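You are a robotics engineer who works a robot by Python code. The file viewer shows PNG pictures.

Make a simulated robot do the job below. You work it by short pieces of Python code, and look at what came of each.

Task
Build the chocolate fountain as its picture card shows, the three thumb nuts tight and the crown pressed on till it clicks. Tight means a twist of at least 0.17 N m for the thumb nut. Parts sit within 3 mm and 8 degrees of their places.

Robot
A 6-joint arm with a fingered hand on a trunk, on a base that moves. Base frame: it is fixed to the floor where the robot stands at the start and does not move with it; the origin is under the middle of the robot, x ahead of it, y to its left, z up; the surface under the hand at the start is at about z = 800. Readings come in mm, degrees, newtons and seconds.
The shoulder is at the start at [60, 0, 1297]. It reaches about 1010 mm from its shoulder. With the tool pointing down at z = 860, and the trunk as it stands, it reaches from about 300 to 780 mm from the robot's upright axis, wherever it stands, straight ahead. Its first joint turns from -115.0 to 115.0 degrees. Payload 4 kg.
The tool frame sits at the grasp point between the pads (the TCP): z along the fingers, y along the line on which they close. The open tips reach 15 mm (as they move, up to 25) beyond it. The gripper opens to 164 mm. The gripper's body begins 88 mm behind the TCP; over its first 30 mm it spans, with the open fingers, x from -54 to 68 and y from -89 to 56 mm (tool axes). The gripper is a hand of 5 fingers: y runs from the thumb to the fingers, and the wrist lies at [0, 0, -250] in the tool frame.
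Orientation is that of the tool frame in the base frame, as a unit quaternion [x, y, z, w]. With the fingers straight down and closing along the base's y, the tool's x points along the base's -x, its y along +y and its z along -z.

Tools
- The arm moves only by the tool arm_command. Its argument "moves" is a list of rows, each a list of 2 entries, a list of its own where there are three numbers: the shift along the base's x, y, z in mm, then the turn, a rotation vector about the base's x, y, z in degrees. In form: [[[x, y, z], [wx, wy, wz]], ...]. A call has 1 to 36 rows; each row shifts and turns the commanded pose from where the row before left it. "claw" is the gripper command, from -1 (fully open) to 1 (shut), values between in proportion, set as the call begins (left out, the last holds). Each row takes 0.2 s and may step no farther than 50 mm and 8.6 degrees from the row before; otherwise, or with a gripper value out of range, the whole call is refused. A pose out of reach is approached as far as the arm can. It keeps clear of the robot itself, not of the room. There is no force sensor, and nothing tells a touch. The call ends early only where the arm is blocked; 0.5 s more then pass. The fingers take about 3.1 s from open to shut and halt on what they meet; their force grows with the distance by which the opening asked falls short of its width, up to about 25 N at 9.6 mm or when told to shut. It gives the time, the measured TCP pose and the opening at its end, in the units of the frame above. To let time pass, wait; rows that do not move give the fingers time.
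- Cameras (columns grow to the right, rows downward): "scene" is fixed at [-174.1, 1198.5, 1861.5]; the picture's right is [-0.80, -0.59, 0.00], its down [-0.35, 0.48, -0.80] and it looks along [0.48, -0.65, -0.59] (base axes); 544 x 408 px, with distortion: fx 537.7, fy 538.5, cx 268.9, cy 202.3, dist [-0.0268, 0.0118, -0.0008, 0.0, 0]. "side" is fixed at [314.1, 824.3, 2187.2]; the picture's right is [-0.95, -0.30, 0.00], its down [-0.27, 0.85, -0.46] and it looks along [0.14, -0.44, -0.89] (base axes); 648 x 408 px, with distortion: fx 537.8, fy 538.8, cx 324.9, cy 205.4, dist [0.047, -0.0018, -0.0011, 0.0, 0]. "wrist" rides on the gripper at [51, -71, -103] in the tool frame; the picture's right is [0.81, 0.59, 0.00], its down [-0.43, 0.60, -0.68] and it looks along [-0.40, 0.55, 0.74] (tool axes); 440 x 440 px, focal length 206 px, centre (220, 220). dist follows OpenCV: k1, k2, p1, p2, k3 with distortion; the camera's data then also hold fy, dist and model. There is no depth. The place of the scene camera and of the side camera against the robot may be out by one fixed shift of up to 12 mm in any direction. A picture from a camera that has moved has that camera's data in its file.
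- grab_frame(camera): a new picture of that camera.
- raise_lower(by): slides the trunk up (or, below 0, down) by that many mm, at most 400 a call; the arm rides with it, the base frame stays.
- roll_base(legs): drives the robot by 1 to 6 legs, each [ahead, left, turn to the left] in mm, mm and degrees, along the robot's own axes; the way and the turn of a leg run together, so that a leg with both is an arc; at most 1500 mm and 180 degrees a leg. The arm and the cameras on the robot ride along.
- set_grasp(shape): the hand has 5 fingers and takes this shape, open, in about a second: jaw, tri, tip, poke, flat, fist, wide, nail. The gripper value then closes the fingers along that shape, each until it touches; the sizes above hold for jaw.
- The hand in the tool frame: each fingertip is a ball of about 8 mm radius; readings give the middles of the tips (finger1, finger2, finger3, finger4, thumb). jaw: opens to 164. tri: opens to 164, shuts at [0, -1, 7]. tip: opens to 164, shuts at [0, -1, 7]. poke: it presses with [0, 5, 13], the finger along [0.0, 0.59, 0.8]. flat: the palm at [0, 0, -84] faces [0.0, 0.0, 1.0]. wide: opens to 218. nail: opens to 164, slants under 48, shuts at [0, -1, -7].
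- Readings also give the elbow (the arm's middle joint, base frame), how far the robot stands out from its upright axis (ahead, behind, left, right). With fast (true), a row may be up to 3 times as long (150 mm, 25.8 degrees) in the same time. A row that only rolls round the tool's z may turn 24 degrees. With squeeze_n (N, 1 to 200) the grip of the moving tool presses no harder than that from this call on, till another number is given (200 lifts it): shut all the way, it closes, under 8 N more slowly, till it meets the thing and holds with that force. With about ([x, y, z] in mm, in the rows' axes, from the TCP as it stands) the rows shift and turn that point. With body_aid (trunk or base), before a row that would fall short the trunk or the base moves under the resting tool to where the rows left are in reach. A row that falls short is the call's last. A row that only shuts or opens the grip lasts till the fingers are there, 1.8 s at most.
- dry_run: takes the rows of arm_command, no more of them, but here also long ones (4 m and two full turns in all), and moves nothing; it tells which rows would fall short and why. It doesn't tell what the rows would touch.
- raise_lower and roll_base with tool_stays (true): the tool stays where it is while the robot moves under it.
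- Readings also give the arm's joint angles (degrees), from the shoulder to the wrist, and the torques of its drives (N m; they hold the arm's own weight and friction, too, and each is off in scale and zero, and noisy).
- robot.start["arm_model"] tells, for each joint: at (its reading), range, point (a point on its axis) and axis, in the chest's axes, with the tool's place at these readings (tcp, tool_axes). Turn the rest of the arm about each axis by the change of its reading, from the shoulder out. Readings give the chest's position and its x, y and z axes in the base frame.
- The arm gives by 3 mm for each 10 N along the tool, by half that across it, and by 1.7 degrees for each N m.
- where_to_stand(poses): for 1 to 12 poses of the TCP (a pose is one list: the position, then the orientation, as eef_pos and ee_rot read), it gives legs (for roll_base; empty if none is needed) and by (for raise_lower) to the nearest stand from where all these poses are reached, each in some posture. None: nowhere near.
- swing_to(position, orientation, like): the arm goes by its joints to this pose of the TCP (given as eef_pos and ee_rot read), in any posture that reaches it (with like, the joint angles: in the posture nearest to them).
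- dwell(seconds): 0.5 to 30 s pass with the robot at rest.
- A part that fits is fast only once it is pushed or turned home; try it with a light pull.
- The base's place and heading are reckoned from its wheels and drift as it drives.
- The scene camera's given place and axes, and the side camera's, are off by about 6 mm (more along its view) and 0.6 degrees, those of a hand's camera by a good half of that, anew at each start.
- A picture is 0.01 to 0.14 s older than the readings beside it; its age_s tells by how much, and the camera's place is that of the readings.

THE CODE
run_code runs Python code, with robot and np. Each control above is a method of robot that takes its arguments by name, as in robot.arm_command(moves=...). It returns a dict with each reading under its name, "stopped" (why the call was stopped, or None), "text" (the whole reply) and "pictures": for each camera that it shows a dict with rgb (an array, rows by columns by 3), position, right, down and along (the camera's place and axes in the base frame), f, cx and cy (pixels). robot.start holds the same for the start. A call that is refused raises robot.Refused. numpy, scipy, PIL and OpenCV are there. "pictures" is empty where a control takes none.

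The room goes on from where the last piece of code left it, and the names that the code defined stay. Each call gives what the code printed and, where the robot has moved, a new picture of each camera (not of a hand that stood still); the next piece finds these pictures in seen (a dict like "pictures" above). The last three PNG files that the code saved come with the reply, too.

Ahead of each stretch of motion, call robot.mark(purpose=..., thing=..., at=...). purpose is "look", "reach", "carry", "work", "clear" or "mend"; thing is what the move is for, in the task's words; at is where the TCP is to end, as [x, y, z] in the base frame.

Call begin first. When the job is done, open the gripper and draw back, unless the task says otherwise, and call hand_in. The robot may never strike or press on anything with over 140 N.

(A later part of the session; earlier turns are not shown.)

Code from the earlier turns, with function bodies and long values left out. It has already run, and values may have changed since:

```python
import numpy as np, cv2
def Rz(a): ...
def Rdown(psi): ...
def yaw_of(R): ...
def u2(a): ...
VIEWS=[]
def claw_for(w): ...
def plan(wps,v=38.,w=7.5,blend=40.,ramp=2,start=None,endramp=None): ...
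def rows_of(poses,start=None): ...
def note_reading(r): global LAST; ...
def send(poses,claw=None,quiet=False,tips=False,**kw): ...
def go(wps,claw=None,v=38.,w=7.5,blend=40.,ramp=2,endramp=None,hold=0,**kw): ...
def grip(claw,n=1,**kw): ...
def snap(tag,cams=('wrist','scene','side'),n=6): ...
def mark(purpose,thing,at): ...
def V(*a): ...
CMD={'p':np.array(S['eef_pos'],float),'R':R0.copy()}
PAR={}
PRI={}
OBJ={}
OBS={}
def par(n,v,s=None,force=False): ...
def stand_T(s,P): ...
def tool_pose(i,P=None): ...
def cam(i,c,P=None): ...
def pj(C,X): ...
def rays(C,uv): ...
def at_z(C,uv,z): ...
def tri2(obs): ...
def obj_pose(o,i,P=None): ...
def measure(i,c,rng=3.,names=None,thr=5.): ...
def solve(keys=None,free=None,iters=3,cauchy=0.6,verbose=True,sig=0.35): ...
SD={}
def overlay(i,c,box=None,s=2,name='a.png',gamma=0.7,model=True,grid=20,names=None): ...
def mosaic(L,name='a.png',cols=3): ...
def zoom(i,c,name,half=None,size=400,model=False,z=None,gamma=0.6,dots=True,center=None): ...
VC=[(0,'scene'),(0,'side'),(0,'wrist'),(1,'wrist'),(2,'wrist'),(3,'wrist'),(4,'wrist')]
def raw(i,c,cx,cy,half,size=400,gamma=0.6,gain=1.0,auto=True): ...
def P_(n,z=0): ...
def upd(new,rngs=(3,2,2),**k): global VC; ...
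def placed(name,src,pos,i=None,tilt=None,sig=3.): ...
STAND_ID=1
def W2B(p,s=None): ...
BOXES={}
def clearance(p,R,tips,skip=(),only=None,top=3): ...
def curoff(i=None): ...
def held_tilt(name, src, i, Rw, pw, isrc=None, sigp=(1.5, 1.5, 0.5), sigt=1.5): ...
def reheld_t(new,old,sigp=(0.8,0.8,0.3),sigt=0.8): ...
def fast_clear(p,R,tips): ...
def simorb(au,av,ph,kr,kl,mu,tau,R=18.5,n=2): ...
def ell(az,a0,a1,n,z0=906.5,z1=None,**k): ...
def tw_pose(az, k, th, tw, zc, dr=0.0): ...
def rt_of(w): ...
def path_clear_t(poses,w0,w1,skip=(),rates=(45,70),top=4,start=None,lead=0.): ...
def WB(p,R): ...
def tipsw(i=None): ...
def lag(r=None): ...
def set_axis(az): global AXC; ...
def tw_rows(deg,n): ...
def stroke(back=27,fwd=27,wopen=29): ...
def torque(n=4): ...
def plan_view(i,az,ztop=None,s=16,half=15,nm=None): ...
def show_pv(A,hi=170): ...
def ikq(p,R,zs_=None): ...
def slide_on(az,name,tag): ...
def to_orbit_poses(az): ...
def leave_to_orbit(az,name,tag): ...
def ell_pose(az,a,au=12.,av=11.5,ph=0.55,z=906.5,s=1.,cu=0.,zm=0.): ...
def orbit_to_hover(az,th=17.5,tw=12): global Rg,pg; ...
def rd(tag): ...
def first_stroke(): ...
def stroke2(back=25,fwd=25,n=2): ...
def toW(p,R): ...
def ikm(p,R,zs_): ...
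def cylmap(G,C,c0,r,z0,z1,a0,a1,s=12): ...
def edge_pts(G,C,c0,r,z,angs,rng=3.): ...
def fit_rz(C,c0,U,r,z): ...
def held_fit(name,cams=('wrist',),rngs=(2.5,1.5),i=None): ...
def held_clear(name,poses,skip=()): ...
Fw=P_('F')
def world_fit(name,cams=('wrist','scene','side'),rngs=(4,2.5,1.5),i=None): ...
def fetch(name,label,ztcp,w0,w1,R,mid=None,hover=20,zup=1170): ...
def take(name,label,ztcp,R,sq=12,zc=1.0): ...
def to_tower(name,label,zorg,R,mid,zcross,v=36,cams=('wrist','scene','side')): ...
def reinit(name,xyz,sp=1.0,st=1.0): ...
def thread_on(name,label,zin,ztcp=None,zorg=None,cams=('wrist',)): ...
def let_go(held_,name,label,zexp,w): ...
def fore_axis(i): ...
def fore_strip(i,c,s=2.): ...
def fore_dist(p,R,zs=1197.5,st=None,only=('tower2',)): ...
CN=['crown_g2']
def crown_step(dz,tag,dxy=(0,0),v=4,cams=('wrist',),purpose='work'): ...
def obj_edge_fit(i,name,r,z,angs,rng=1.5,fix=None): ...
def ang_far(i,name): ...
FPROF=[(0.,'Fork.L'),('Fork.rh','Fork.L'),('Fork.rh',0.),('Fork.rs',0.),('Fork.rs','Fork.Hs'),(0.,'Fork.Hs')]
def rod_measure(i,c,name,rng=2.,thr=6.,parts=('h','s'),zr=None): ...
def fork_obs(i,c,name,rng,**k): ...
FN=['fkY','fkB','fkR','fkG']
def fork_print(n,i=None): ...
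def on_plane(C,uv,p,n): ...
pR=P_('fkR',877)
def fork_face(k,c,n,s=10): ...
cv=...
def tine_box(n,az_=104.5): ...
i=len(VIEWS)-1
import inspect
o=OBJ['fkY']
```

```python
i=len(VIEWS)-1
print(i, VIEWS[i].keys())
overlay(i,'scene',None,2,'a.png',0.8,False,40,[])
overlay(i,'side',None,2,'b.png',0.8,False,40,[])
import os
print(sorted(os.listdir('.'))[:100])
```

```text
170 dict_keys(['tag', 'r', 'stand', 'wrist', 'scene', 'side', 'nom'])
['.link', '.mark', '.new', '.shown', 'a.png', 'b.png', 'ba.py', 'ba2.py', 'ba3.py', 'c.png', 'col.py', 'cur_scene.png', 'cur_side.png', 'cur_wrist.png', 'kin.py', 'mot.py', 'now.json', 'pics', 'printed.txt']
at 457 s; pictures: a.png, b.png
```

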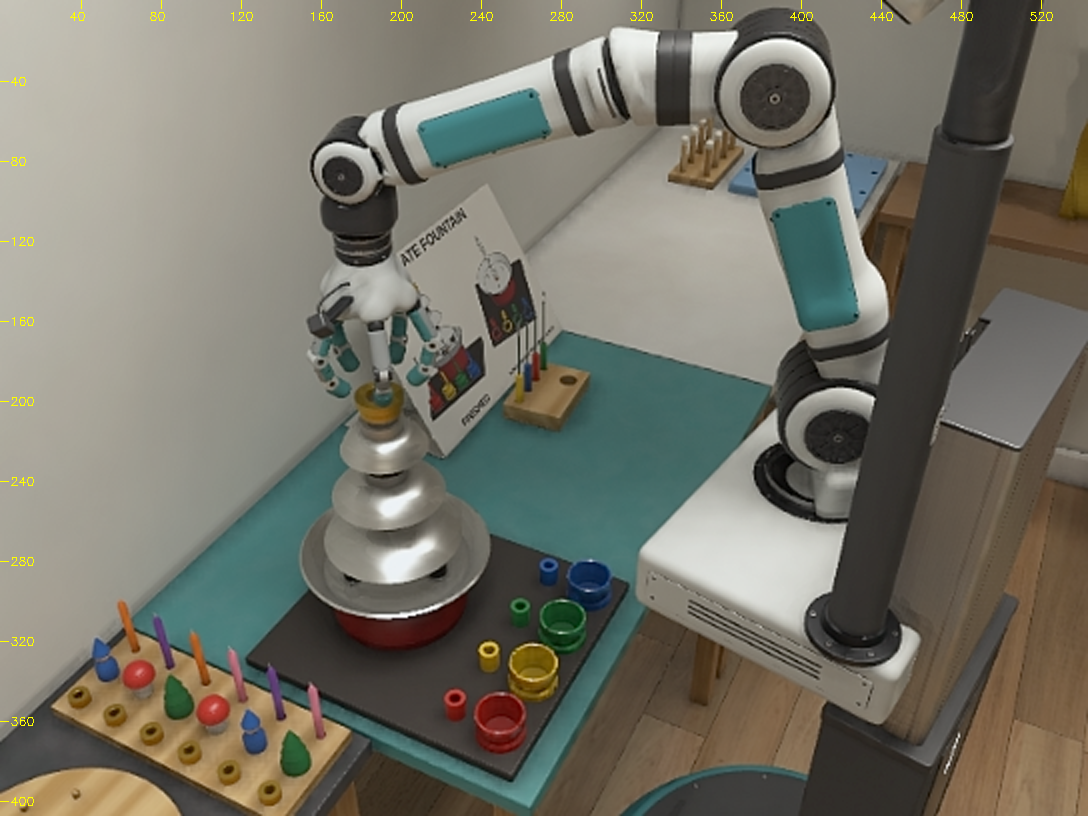

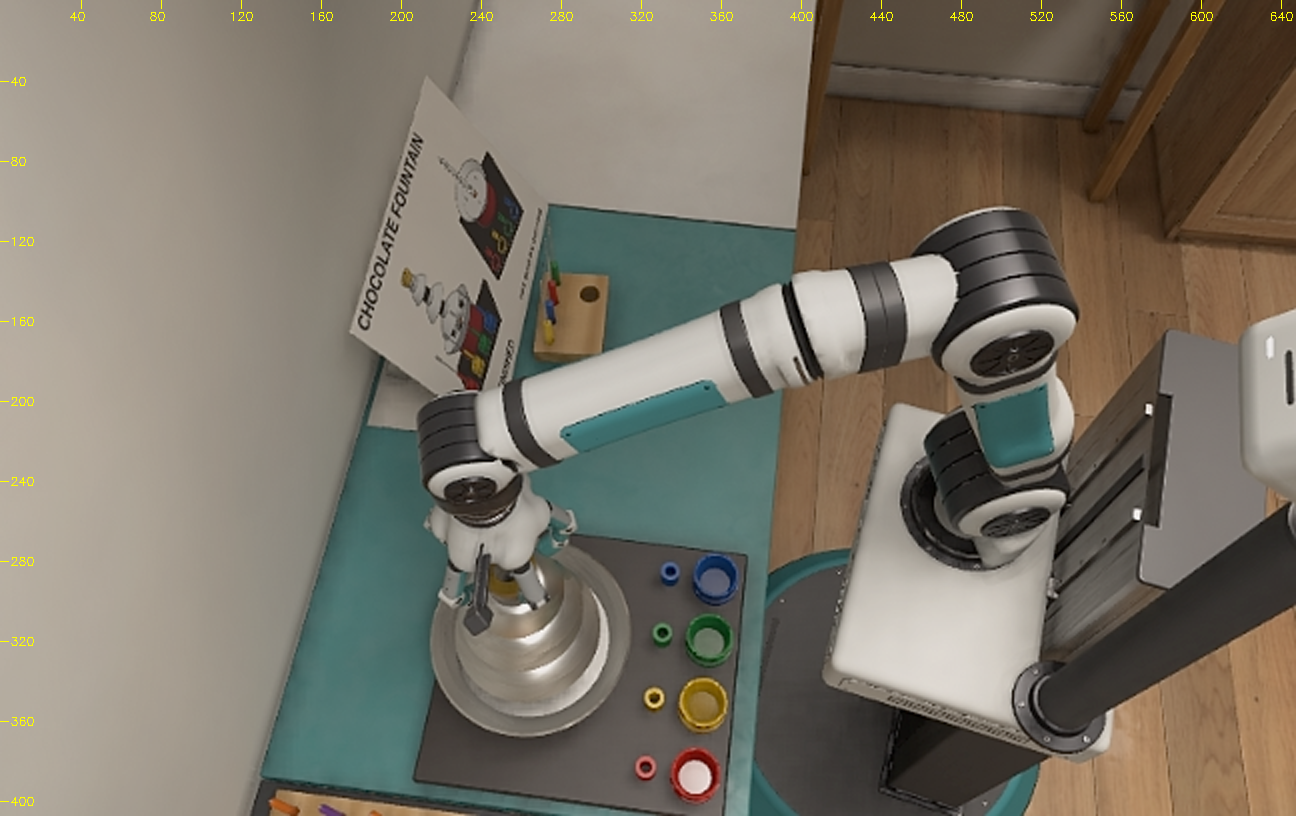

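```python
print(BOXES['card'], BOXES['block'])
print('rt', rt_of(24), rt_of(20), rt_of(30), 'off', curoff())
RY=Rdown(-93.5)
pY=P_('fkY'); print(pY)
off=V(1.2,-1.2,3.5)
pa,Ra=WB(V(pY[0],pY[1],1005),RY); pa=pa-off
w1=(CMD['p']+V(20,-110,8),Rdown(-120),50)
w2=(pa+V(-8,25,55),Ra,60)
poses=plan([w1,w2,(pa,Ra)],v=45,w=7.5,ramp=2,endramp=3)
print(len(poses)); 
for p,R in poses: print(p.round(1), round(yaw_of(R),1))
print(path_clear_t(poses,67,24))
print(robot.dry_run(moves=rows_of(poses))['text'])
print([ikq(toW(p,R)[0],toW(p,R)[1]) for p,R in poses[::3]])
```

```text
(array([839.25,  45.75, 930.  ]), array([[ 0.18,  0.48, -0.86],
       [-0.98,  0.09, -0.16],
       [ 0.  ,  0.87,  0.49]]), array([217., 151.,   2.])) (array([690. ,  29. , 811.5]), array([[ 0.97, -0.25,  0.  ],
       [ 0.25,  0.97,  0.  ],
       [ 0.  ,  0.  ,  1.  ]]), array([50. , 70. , 14.5]))
rt 19.25 17.363636363636363 22.1 off [ 2.34 -1.13  3.81]
[705.72  83.43   0.  ]
14
[ 565.1  508.3 1180.1] -127.1
[ 570.4  478.9 1182.3] -124.9
[ 579.1  434.8 1183.7] -121.6
[ 590.8  392.2 1176.5] -118.2
[ 604.9  352.4 1161. ] -114.8
[ 619.5  313.4 1144.3] -111.4
[ 634.   274.3 1127.5] -108.0
[ 648.6  235.2 1110.7] -104.6
[ 663.1  196.1 1093.9] -101.2
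[ 677.6  157.1 1077.1] -97.8
[ 691.3  120.  1055.9] -93.8
[ 699.    98.1 1031.9] -93.7
[ 702.    88.7 1011.6] -93.7
[ 703.5   84.1 1001.5] -93.7
[(11.6, 't_fkY', 'f3dist', 13, 24), (14.7, 'crown2', 'f1dist', 0, 58), (14.7, 't_fkB', 'f3dist', 13, 24), (23.9, 'tower2', 'f1dist', 0, 53)]
every row is in reach
fingertips at the last pose, as now bent (base frame): [[693.0, 123.0, 999.0], [738.0, 106.0, 998.0], [735.0, 58.0, 999.0], [689.0, 46.0, 999.0], [663.0, 86.0, 999.0]]
[[-26.0, 10.0, 0.0, 100.0, 0.0, 69.0, 63.0], [-12.0, 8.0, 0.0, 103.0, 0.0, 68.0, 40.0], [2.0, 16.0, 0.0, 101.0, 0.0, 63.0, 16.0], [13.0, 28.0, 0.0, 91.0, -0.0, 61.0, -6.0], [19.0, 39.0, 0.0, 84.0, -0.0, 57.0, -15.0]]
at 457 s; pictures: scene, wrist, side
```

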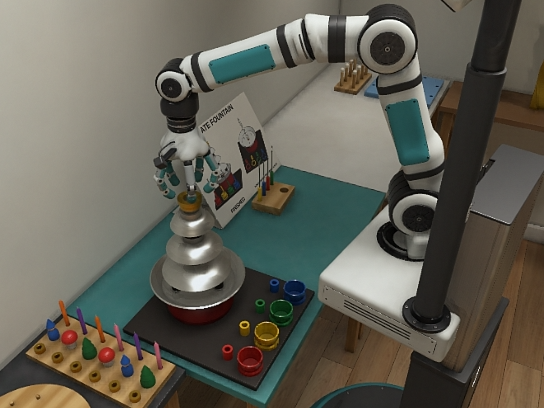

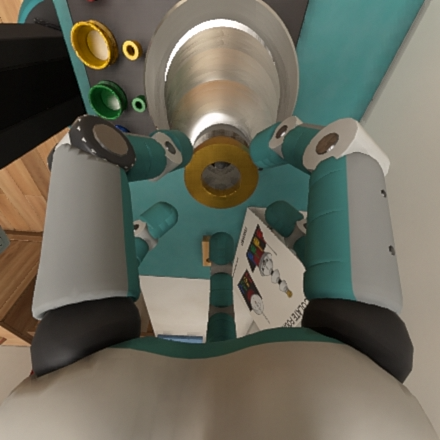

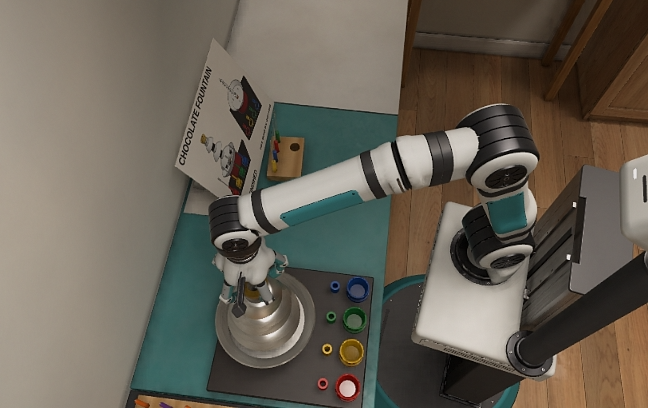

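```python
print(LAST['fingertips'])
mark('reach','yellow fork',W2B(V(pY[0],pY[1],902)))
r=send(poses,claw_for(24),tips=True)
snap('aboveY'); i=len(VIEWS)-1
upd([(i,'wrist')],rngs=(4,2.5,2))
print(tool_pose(i)[1], curoff(i))
overlay(i,'wrist',(120,100,320,300),5,'a.png',0.7,True,20)
```

```text
[[38.9, -12.9, 6.1], [23.7, 33.0, 7.4], [-24.2, 33.3, 6.5], [-38.1, -11.9, 5.5], [0.2, -40.7, 5.6]]
t=461.0 pos=[703.6, 83.0, 1005.2] d=[0.1, -1.1, 3.7] dR=[-0.25, -0.07, 0.42] yaw=-93.2 w=24.4 q=[19.3, 39.7, 0.0, 83.2, -0.2, 56.9, -16.2] tq=[0.39, -23.64, 0.91, -9.24, -0.05, 0.07, 0.06] zs=1198.3 
   tips [[18.4, -6.4, 5.9], [12.3, 16.6, 6.1], [-12.6, 16.0, 7.3], [-18.8, -5.3, 5.7], [-0.1, -20.1, 5.6]]
n 92129 median|r| 0.147 max step side.z 0.98
n 92129 median|r| 0.147 max step v97.y 0.04
n 92129 median|r| 0.147 max step v97.y 0.03
[ 706.29   83.69 1005.65] [ 1.79 -0.93  4.15]
at 461 s; pictures: scene, wrist, side, a.png
```

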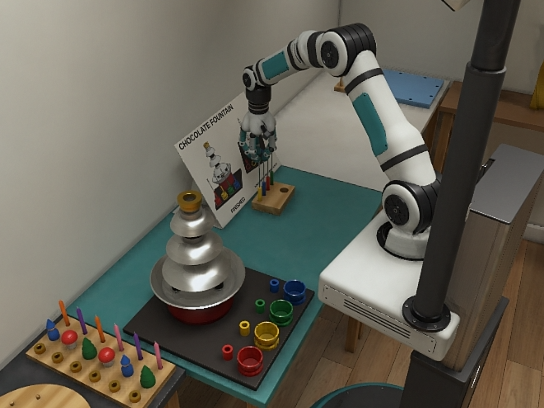

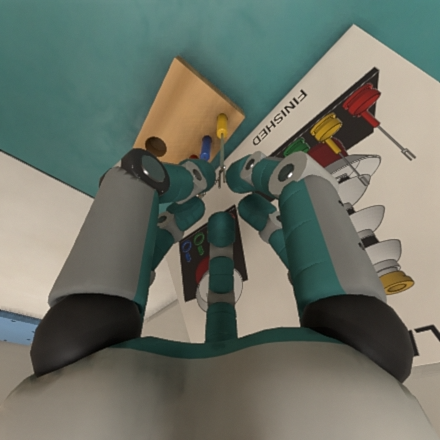

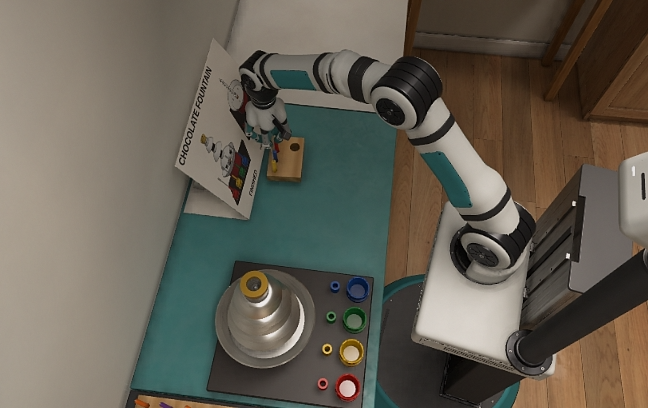

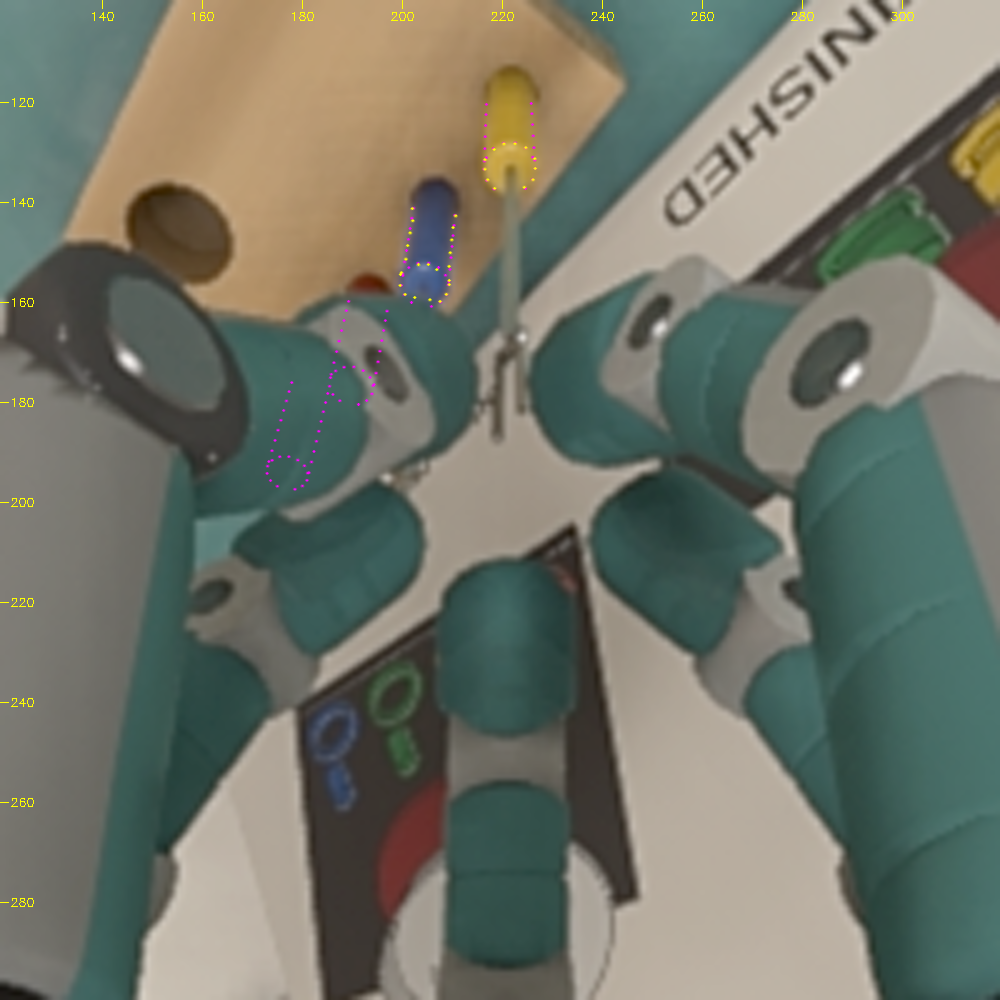

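```python
i=len(VIEWS)-1
for rng in (2,1.5):
    for n in ('fkY','fkB'): fork_obs(i,'wrist',n,rng)
    solve([kk for kk in OBS if kk[0]==i or kk[2] in FN],free=lambda n:n.split('.')[0] in FN+[f'v{i}'],verbose=False)
for n in FN: fork_print(n)
print(tool_pose(i)[1], curoff(i))
Rt,pt=tool_pose(i); R_,p_=obj_pose(OBJ['fkY'],i)
for z in (0,18,76,101): print(z, (Rt.T@(p_+z*R_[:,2]-pt)).round(2), pj(cam(i,'wrist'),p_+z*R_[:,2]).round(1))
mosaic([fork_face(i,'wrist','fkY'),raw(i,'wrist',220,172,24,size=600)],'a.png',2)
for z in (1005,980,960,940,920,902,898): print(z,clearance(V(p_[0],p_[1],z),RY,float(rt_of(24)),top=4))
```

```text
fkY [705.76  83.42 877.33] tilt [0.14 0.23] sd [0.06 0.07 0.12 0.13 0.12]
fkB [714.21  50.71 876.96] tilt [-0.04  0.27] sd [0.1  0.1  0.4  0.21 0.19]
fkR [722.87  17.45 876.52] tilt [0.03 0.31] sd [0.08 0.06 0.53 0.09 0.15]
fkG [731.24 -15.58 876.61] tilt [ 0.27 -0.09] sd [0.07 0.04 0.16 0.08 0.13]
[ 706.32   83.65 1005.64] [ 1.82 -0.96  4.14]
0 [  0.15  -0.6  128.3 ] [[221.5 133.2]]
18 [  0.17  -0.55 110.3 ] [[221.5 139.7]]
76 [ 0.22 -0.39 52.3 ] [[221.8 167.7]]
101 [ 0.24 -0.33 27.3 ] [[222.  184.5]]
1005 [(15.2, 't_fkY', 'f1dist'), (16.6, 't_fkB', 'f4dist'), (39.4, 'fkY', 'f2dist'), (40.6, 'fkB', 'f3dist')]
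980 [(5.9, 't_fkY', 'f1dist'), (6.6, 't_fkB', 'f4dist'), (17.6, 'fkY', 'f2dist'), (19.3, 'fkB', 'f3dist')]
960 [(5.9, 't_fkY', 'f1dist'), (6.7, 't_fkB', 'f4dist'), (8.3, 'fkY', 'f2dist'), (9.7, 'fkB', 'f3dist')]
940 [(8.4, 'fkY', 'f2dist'), (8.8, 'fkB', 'f3dist'), (10.1, 't_fkB', 'f4dist'), (15.8, 't_fkY', 'f1dist')]
920 [(8.5, 'fkY', 'f2dist'), (8.9, 'fkB', 'f3dist'), (16.3, 't_fkB', 'f4mid'), (24.6, 't_fkY', 'palm')]
902 [(6.6, 't_fkY', 'palm'), (6.9, 't_fkB', 'palm'), (8.6, 'fkY', 'f2dist'), (8.9, 'fkB', 'f4dist')]
898 [(2.6, 't_fkY', 'palm'), (2.9, 't_fkB', 'palm'), (8.6, 'fkY', 'f2dist'), (8.9, 'fkB', 'f4dist')]
at 461 s; pictures: a.png
```

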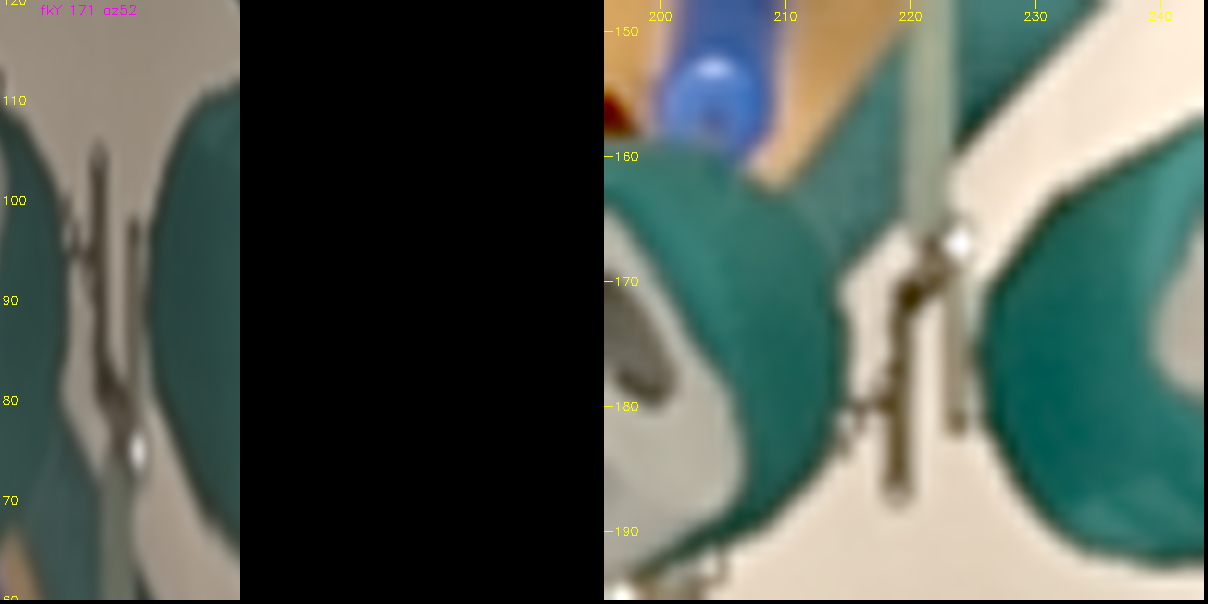

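```python
def tcp_to(pw,i=None):
    i=len(VIEWS)-1 if i is None else i
    Rs,ts=stand_T(STAND_ID,PAR); return VIEWS[i]['r']['cmd_p']+Rs.T@(np.array(pw,float)-tool_pose(i)[1])
R_,p_=obj_pose(OBJ['fkY'],i); g=p_+25.7*R_[:,2]
tgt=tcp_to(g)
print(tgt, CMD['p'])
r=go([(tgt,CMD['R'])],v=25,ramp=1,endramp=3,tips=True)
snap('atY'); i=len(VIEWS)-1
def fork_fit(names,i=None,cams=('wrist',),rngs=(2.5,1.5),other=True):
    i=len(VIEWS)-1 if i is None else i
    global VC
    if (i,'wrist') not in VC: VC+=[(i,'wrist')]
    for rng in rngs:
        if other: measure(i,'wrist',rng)
        for n in names:
            for c in cams: fork_obs(i,c,n,rng)
        solve([kk for kk in OBS if kk[0]==i or kk[2] in names],free=lambda n:n.split('.')[0] in list(names)+[f'v{i}'],verbose=False)
    for n in names: fork_print(n,i)
    print('tcp',tool_pose(i)[1].round(2),'off',curoff(i).round(2))
upd([(i,'wrist')],rngs=(3,2))
fork_fit(FN)
Rt,pt=tool_pose(i); R_,p_=obj_pose(OBJ['fkY'],i)
for z in (0,18,76,101): print(z, (Rt.T@(p_+z*R_[:,2]-pt)).round(2))
overlay(i,'wrist',(120,100,320,360),4,'a.png',0.7,True,20)
```

```text
[703.   84.  898.9] [ 703.49   84.13 1001.5 ]
t=462.7 pos=[704.2, 84.0, 903.8] d=[1.2, 0.0, 4.9] dR=[-0.25, -0.07, 0.42] yaw=-93.2 w=24.4 q=[19.3, 49.1, 0.0, 83.5, -0.2, 47.2, -16.1] tq=[1.15, -25.88, 0.4, -7.72, -0.03, -0.04, -0.03] zs=1198.3 
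   tips [[18.4, -6.4, 5.9], [12.3, 16.6, 6.1], [-12.6, 16.0, 7.3], [-18.8, -5.3, 5.7], [-0.1, -20.1, 5.6]]
n 92205 median|r| 0.147 max step v172.z 0.36
n 92205 median|r| 0.147 max step v172.y 0.08
fkY [705.81  83.44 877.38] tilt [0.14 0.21] sd [0.06 0.06 0.12 0.1  0.11]
fkB [714.18  50.66 877.02] tilt [-0.09  0.2 ] sd [0.09 0.09 0.39 0.19 0.18]
fkR [722.78  17.43 876.6 ] tilt [-0.13  0.27] sd [0.08 0.06 0.53 0.09 0.12]
fkG [731.24 -15.56 876.63] tilt [ 0.27 -0.1 ] sd [0.07 0.04 0.16 0.08 0.13]
tcp [705.92  84.03 903.6 ] off [ 1.92 -0.46  4.71]
0 [-0.48 -0.04 26.22]
18 [-0.49 -0.03  8.22]
76 [ -0.5    0.01 -49.78]
101 [ -0.5    0.03 -74.78]
at 463 s; pictures: scene, wrist, side, a.png
```

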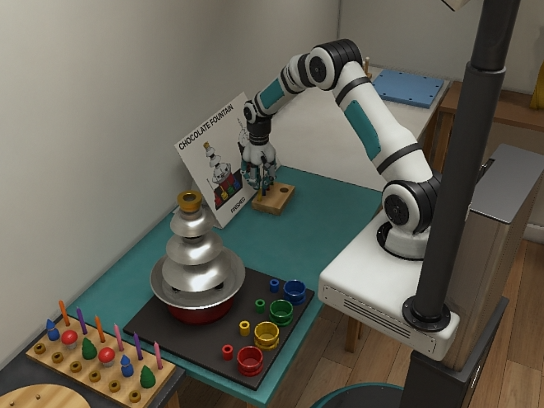

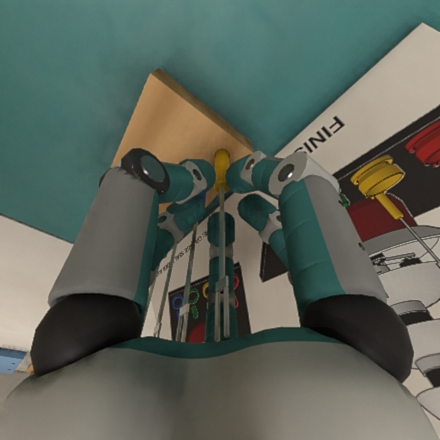

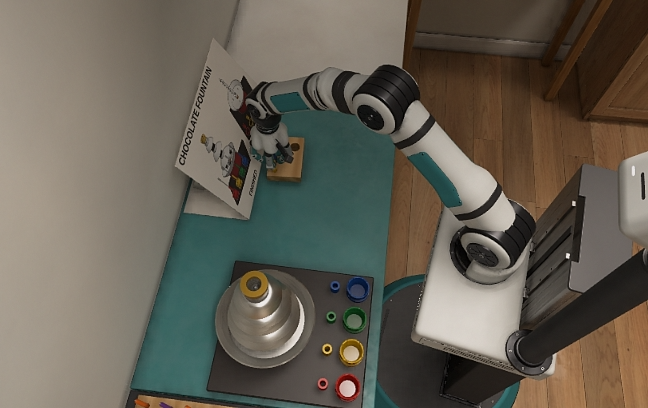

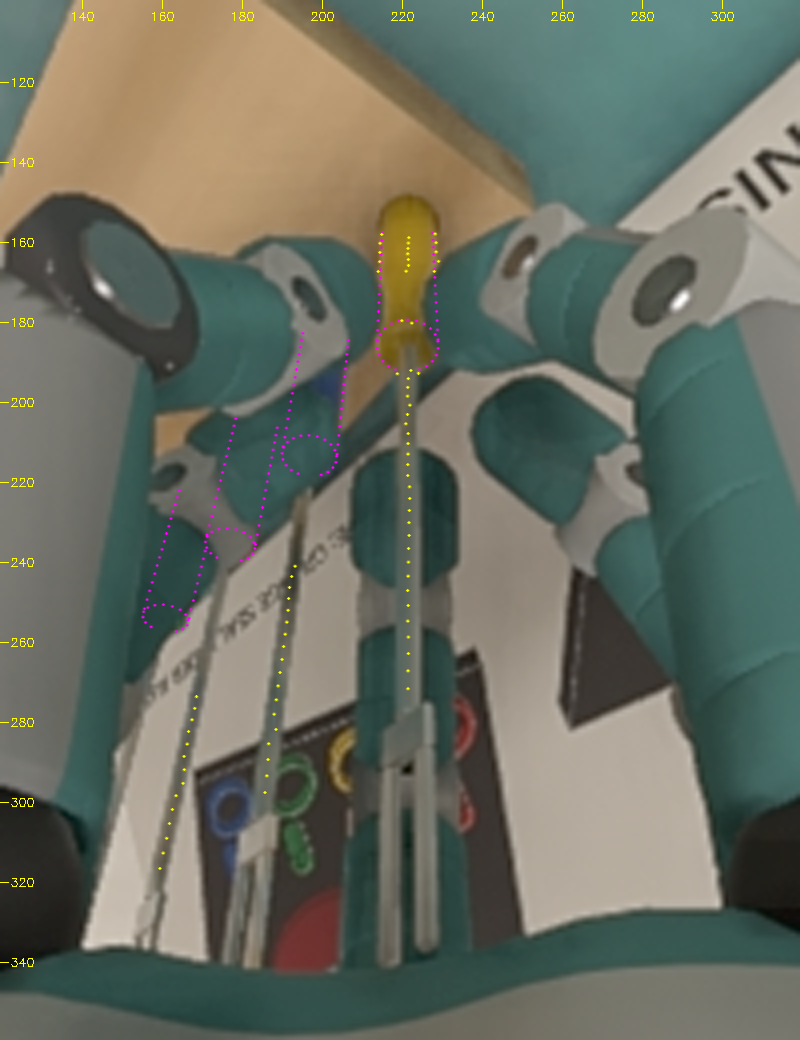

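```python
r=grip(1.0,2,squeeze_n=10)
snap('gripY'); i=len(VIEWS)-1
R0,p0=obj_pose(OBJ['fkY'],i-1)
held_tilt('fkYh','fkY',i,R0,p0,isrc=i-1,sigp=(1.5,1.5,0.5),sigt=1.5)
BOXES.pop('t_fkY')
fork_fit(['fkYh'],rngs=(3,2,1.5))
Rt,pt=tool_pose(i); R_,p_=obj_pose(OBJ['fkYh'],i)
for z in (-60,0,18,76,101): print(z, (Rt.T@(p_+z*R_[:,2]-pt)).round(2))
overlay(i,'wrist',(120,100,320,360),4,'a.png',0.7,True,20)
```

```text
t=464.4 pos=[704.3, 83.9, 904.0] d=[1.3, -0.1, 5.1] dR=[-0.25, -0.07, 0.42] yaw=-93.2 w=0.0 q=[19.3, 49.1, 0.0, 83.6, -0.2, 47.2, -16.1] tq=[0.88, -25.85, 1.01, -7.66, -0.02, 0.1, -0.06] zs=1198.3 
   tips [[6.1, -2.6, 10.1], [4.9, 5.0, 6.6], [-4.2, 6.3, 9.8], [-6.2, -2.0, 7.8], [0.1, -6.5, 7.5]]
fkYh [705.04  83.26 877.94] tilt [0.12 0.22] sd [0.95 0.78 0.5  0.89 1.1 ]
tcp [705.6   83.93 904.16] off [ 1.59 -0.55  5.27]
-60 [-0.68 -0.66 86.22]
0 [-0.62 -0.53 26.22]
18 [-0.61 -0.49  8.22]
76 [ -0.55  -0.35 -49.78]
101 [ -0.53  -0.3  -74.78]
at 464 s; pictures: scene, wrist, side, a.png
```

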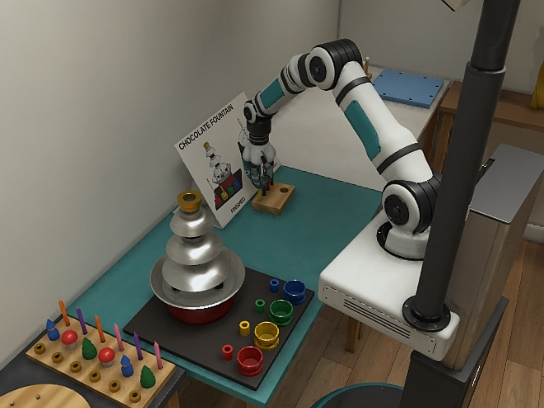

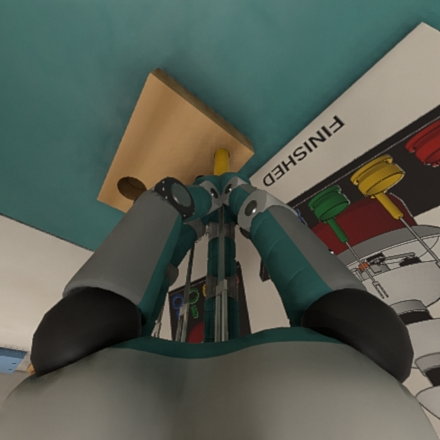

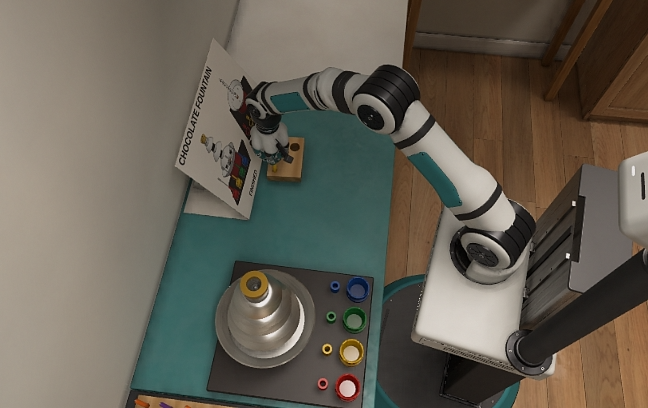

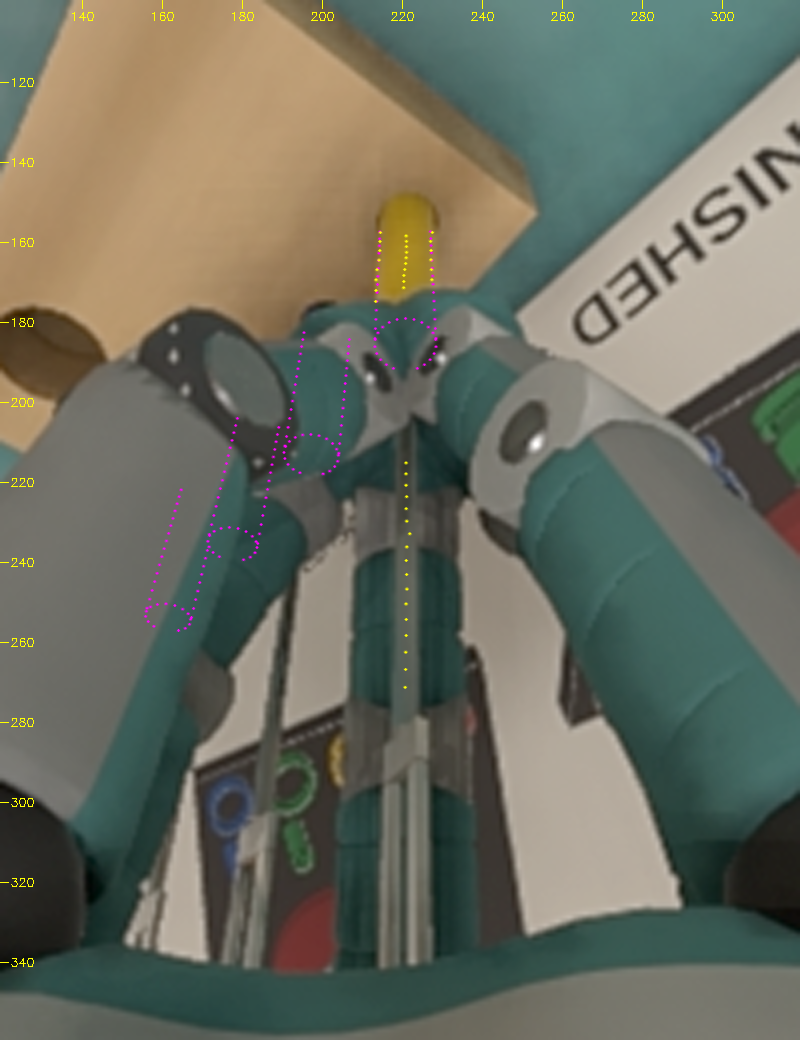

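```python
hYp=P_('hY'); mark('carry','yellow fork',W2B(V(hYp[0],hYp[1],918)))
r=go([(CMD['p']+V(0,0,52),CMD['R'])],v=14,ramp=2,endramp=1,tips=True)
snap('liftY'); i=len(VIEWS)-1
reheld_t('fkYh2','fkYh',sigp=(1.0,1.0,0.5),sigt=1.5)
L=[]
for c in ('scene','side'):
    u=pj(cam(i,c),P_('fkY')+V(0,0,900))[0]; L.append(raw(i,c,u[0],u[1],40,size=560))
L.append(raw(i,'wrist',220,160,50,size=560))
mosaic(L,'a.png',3)
```

```text
t=466.2 pos=[703.6, 83.4, 955.6] d=[0.6, -0.6, 4.7] dR=[-0.25, -0.07, 0.42] yaw=-93.2 w=0.0 q=[19.3, 44.0, 0.0, 84.0, -0.2, 51.8, -16.1] tq=[1.11, -24.51, 0.51, -8.34, -0.1, 0.13, -0.03] zs=1198.3 
   tips [[7.1, -4.0, 10.6], [5.8, 5.2, 7.6], [-2.9, 5.2, 10.9], [-6.2, -2.0, 7.8], [0.1, -6.5, 7.5]]
at 466 s; pictures: scene, wrist, side, a.png
```

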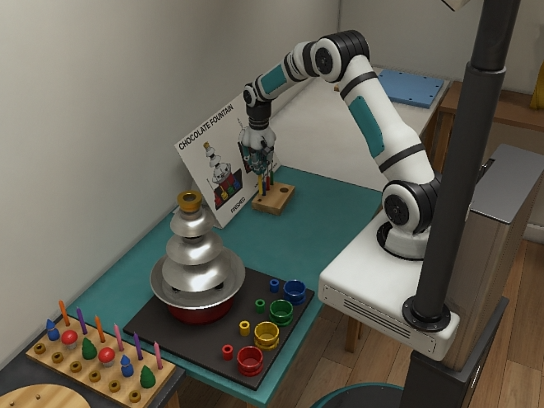

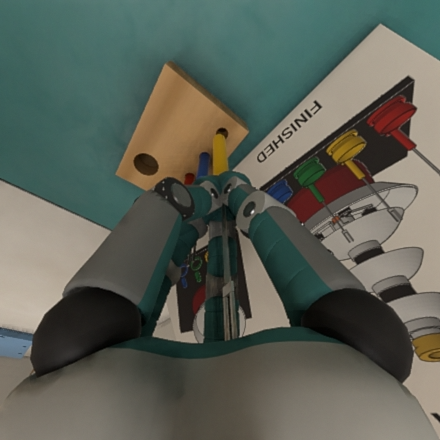

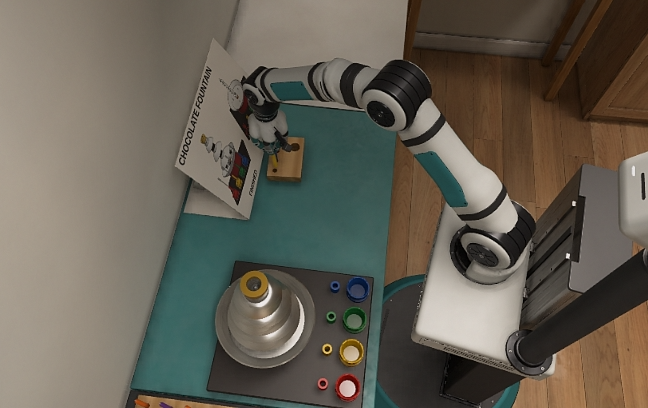

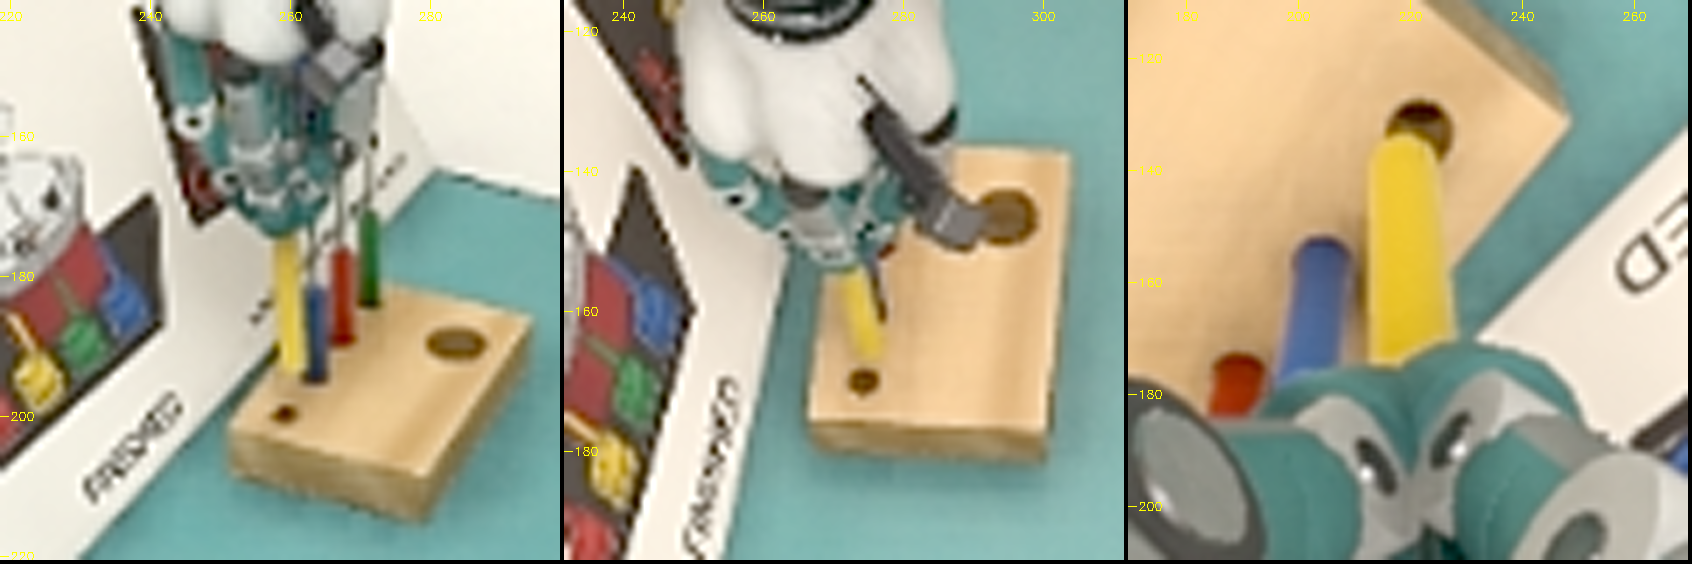

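```python
par('Fork.L2',-80.,5.,force=True)
FPROF2=[(0.0,'Fork.L2'),('Fork.rh','Fork.L2'),('Fork.rh',0.0),('Fork.rs',0.0),('Fork.rs','Fork.Hs'),(0.0,'Fork.Hs')]
o=OBJ['fkYh2']; o['prof']=FPROF2; o['edges']=[1,2]
for a in 'ab': par(f'fkYh2.{a}',0.,6.,force=True)
upd([(i,'wrist')],rngs=(3,2))
i=len(VIEWS)-1
# hand-picked points for a first guess
Cw,Cs,Cd=cam(i,'wrist'),cam(i,'scene'),cam(i,'side')
from scipy.optimize import least_squares
Rt,pt=tool_pose(i)
def f(x):
    g=pt+Rt@V(x[0],x[1],8.5); a=V(x[2],x[3],1); a/=np.linalg.norm(a); top=g-17.7*a; bot=top-x[4]*a
    r=[]
    r+=list((pj(Cs,bot)[0]-V(260.3,193.3))/0.5); r+=list((pj(Cd,bot)[0]-V(275.2,166.3))/0.5)
    r+=list((pj(Cw,bot)[0]-V(218.7,137.5))/V(0.4,1.0)); r+=list((pj(Cw,top+78*a)[0]-V(229,290))/V(1,3))
    r+=[x[0]/0.7,x[1]/0.7]
    return r
s=least_squares(f,[0,0,0,0,80]); print(s.x, np.degrees(s.x[2:4]), np.round(s.fun,1))
overlay(i,'wrist',(170,110,290,360),4,'a.png',0.7,True,20)
```

```text
n 92356 median|r| 0.15 max step tower_held.z 29.02
n 92359 median|r| 0.15 max step tower_held.z 9.51
[ 0.35  0.58  0.09 -0.02 71.25] [ 5.41 -1.4 ] [ 0.6  0.3  1.1 -0.6  0.3  0.1 -0.4 -1.   0.5  0.8]
at 466 s; pictures: a.png
```

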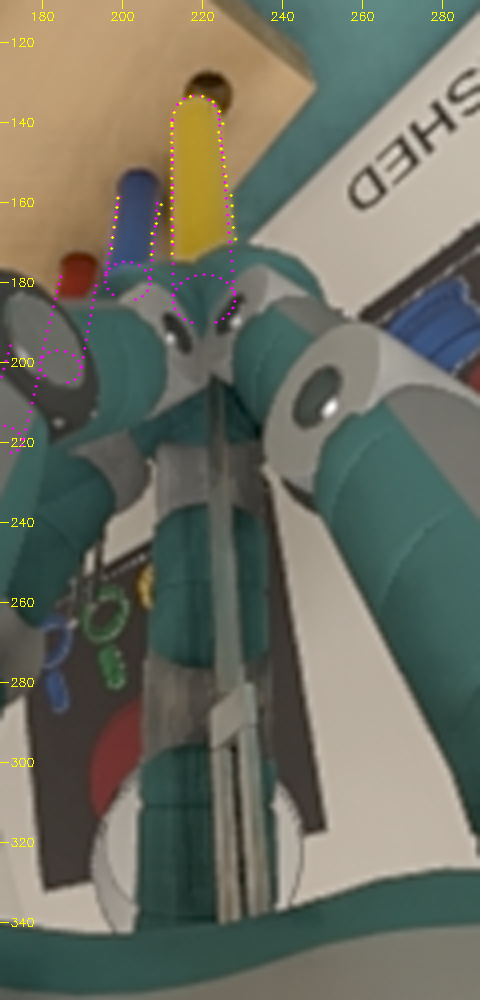

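```python
import re,types
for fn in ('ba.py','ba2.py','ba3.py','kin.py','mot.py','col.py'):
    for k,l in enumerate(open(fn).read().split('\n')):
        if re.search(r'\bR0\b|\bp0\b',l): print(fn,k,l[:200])
def uses(code):
    s=set(code.co_names)
    for c_ in code.co_consts:
        if isinstance(c_,types.CodeType): s|=uses(c_)
    return s
import dis
def gl(code):
    s={x.argval for x in dis.get_instructions(code) if x.opname in('LOAD_GLOBAL','LOAD_NAME')}
    for c_ in code.co_consts:
        if isinstance(c_,types.CodeType): s|=gl(c_)
    return s
for nm,fn in list(globals().items()):
    if isinstance(fn,types.FunctionType):
        x=gl(fn.__code__)&{'R0','p0','off','g','f','s','o','L','r','u','c','pa','Ra','w1','w2','tgt','z','n','Cw','Cs','Cd','pY','a','poses','p','R'}
        if x: print(nm,x)
```

```text
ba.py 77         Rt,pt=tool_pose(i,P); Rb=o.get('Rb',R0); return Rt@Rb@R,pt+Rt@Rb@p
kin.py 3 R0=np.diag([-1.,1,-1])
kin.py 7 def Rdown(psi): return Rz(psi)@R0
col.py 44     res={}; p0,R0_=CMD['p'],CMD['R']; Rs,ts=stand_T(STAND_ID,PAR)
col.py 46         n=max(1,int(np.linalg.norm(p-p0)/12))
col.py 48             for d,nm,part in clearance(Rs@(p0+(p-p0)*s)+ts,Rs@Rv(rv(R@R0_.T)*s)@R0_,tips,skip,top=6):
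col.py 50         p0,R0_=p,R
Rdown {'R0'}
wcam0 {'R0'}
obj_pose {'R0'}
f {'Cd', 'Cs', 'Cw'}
at 466 s; pictures: none, as the robot has not moved
```

```python
R0=np.diag([-1.,1,-1])
for k in range(4): solve(iters=3)
print({n:P_(n).round(2).tolist() for n in ('hB','hG','hY','hR','F')}, round(PAR['zB'],2))
print({k:round(float(v),2) for k,v in PAR.items() if k.startswith('he.') or k.startswith('Hold') or k.startswith('Fork') or k.startswith('tower_held')})
fork_fit(['fkYh2'],cams=('wrist','scene','side'),rngs=(2,1.5,1.5))
solve([kk for kk in OBS if kk[0]==i or kk[2]=='fkYh2'],free=lambda n:n.split('.')[0] in ['fkYh2',f'v{i}'] or n=='Fork.L2',verbose=False)
fork_print('fkYh2'); print(PAR['Fork.L2'],SD['Fork.L2'])
print({kk:len(v['w']) for kk,v in OBS.items() if kk[2]=='fkYh2'})
overlay(i,'wrist',(170,110,290,360),4,'a.png',0.7,True,20)
```

```text
n 92359 median|r| 0.148 max step tower_held.z 35.83
n 92359 median|r| 0.147 max step tower_h5.z 4.35
n 92359 median|r| 0.147 max step tower_h5.z 0.09
n 92359 median|r| 0.147 max step cupB_held.a 0.0
{'hB': [431.97, 374.64, 0.0], 'hG': [417.76, 455.36, 0.0], 'hY': [403.52, 536.09, 0.0], 'hR': [389.37, 616.87, 0.0], 'F': [563.28, 522.79, 0.0]} 816.26
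{'he.x': 0.71, 'he.y': 2.12, 'he.z': 3.6, 'he.a': -0.07, 'he.b': -0.36, 'he.c': 0.11, 'he.f': -0.06, 'Hold.ro': 11.99, 'Hold.ri': 6.65, 'Hold.h': 27.71, 'tower_held.x': 0.9, 'tower_held.y': -0.93, 'tower_held.z': -197.9, 'tower_held.a': -0.13, 'tower_held.b': -0.5, 'tower_held.c': -124.89, 'Fork.rh': 5.64, 'Fork.rs': 1.6, 'Fork.L': -46.0, 'Fork.Hs': 76.0, 'Fork.L2': -70.98}
fkYh2 [704.89  84.28 929.47] tilt [ 4.89 -0.98] sd [0.7  0.52 0.49 0.49 0.67]
tcp [705.71  84.41 955.75] off [ 1.69 -0.08  4.86]
fkYh2 [704.63  84.33 929.63] tilt [ 3.69 -0.07] sd [0.71 0.52 0.5  0.73 0.99]
-75.05845165893476 2.378791266075377
{(174, 'wrist', 'fkYh2'): 73, (174, 'scene', 'fkYh2'): 25, (174, 'side', 'fkYh2'): 15}
at 466 s; pictures: a.png
```

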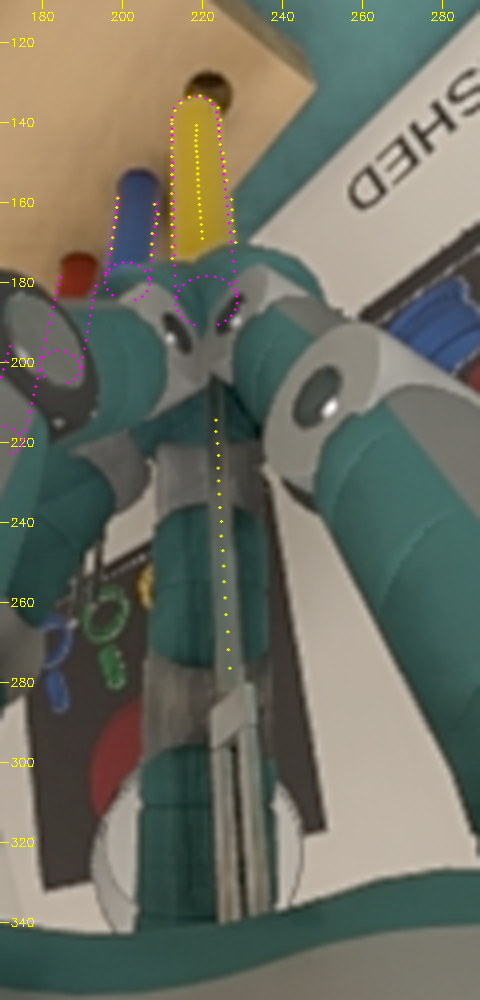

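```python
def face2(k,c,n,s=20,z0=70,z1=108,hw=9):
    C=cam(k,c); R_,p_=obj_pose(OBJ[n],k); e=np.cross(R_[:,2],p_-C['o']); e/=np.linalg.norm(e); A,Z=np.meshgrid(np.arange(-hw,hw,1/s),np.arange(z1,z0,-1/s))
    u=pj(C,p_+A.ravel()[:,None]*e+Z.ravel()[:,None]*R_[:,2]).reshape(*A.shape,2).astype(np.float32); d=VIEWS[k][c]; G=np.asarray(d.get('f32',d['rgb']),np.float32)
    M=cv2.remap(G,u[...,0],u[...,1],cv2.INTER_LANCZOS4); lo,hi=np.percentile(M,[0.5,99.5]); M=(np.clip((M-lo)/(hi-lo),0,1)**0.8*255).astype(np.uint8).copy()
    for zz in range(z0,z1+1,5): cv2.putText(M,str(zz),(2,int((z1-zz)*s)+4),0,0.4,(255,255,0),1)
    for xx in range(-hw+1,hw): cv2.line(M,(int((xx+hw)*s),M.shape[0]-(14 if xx==0 else 7)),(int((xx+hw)*s),M.shape[0]),(255,255,0),1)
    cv2.putText(M,f'{n} {k} az{np.degrees(np.arctan2(e[1],e[0])):.0f}',(40,14),0,0.45,(255,0,255),1); return M
mosaic([face2(171,'wrist','fkY'),face2(172,'wrist','fkY'),face2(173,'wrist','fkYh'),face2(174,'wrist','fkYh2')],'a.png',4)
L_=[zoom(174,c,'fkYh2',half=16,size=640,model=True,z=-45) for c in ('scene','side')]
mosaic(L_,'b.png',2)
```

```text
at 466 s; pictures: a.png, b.png
```

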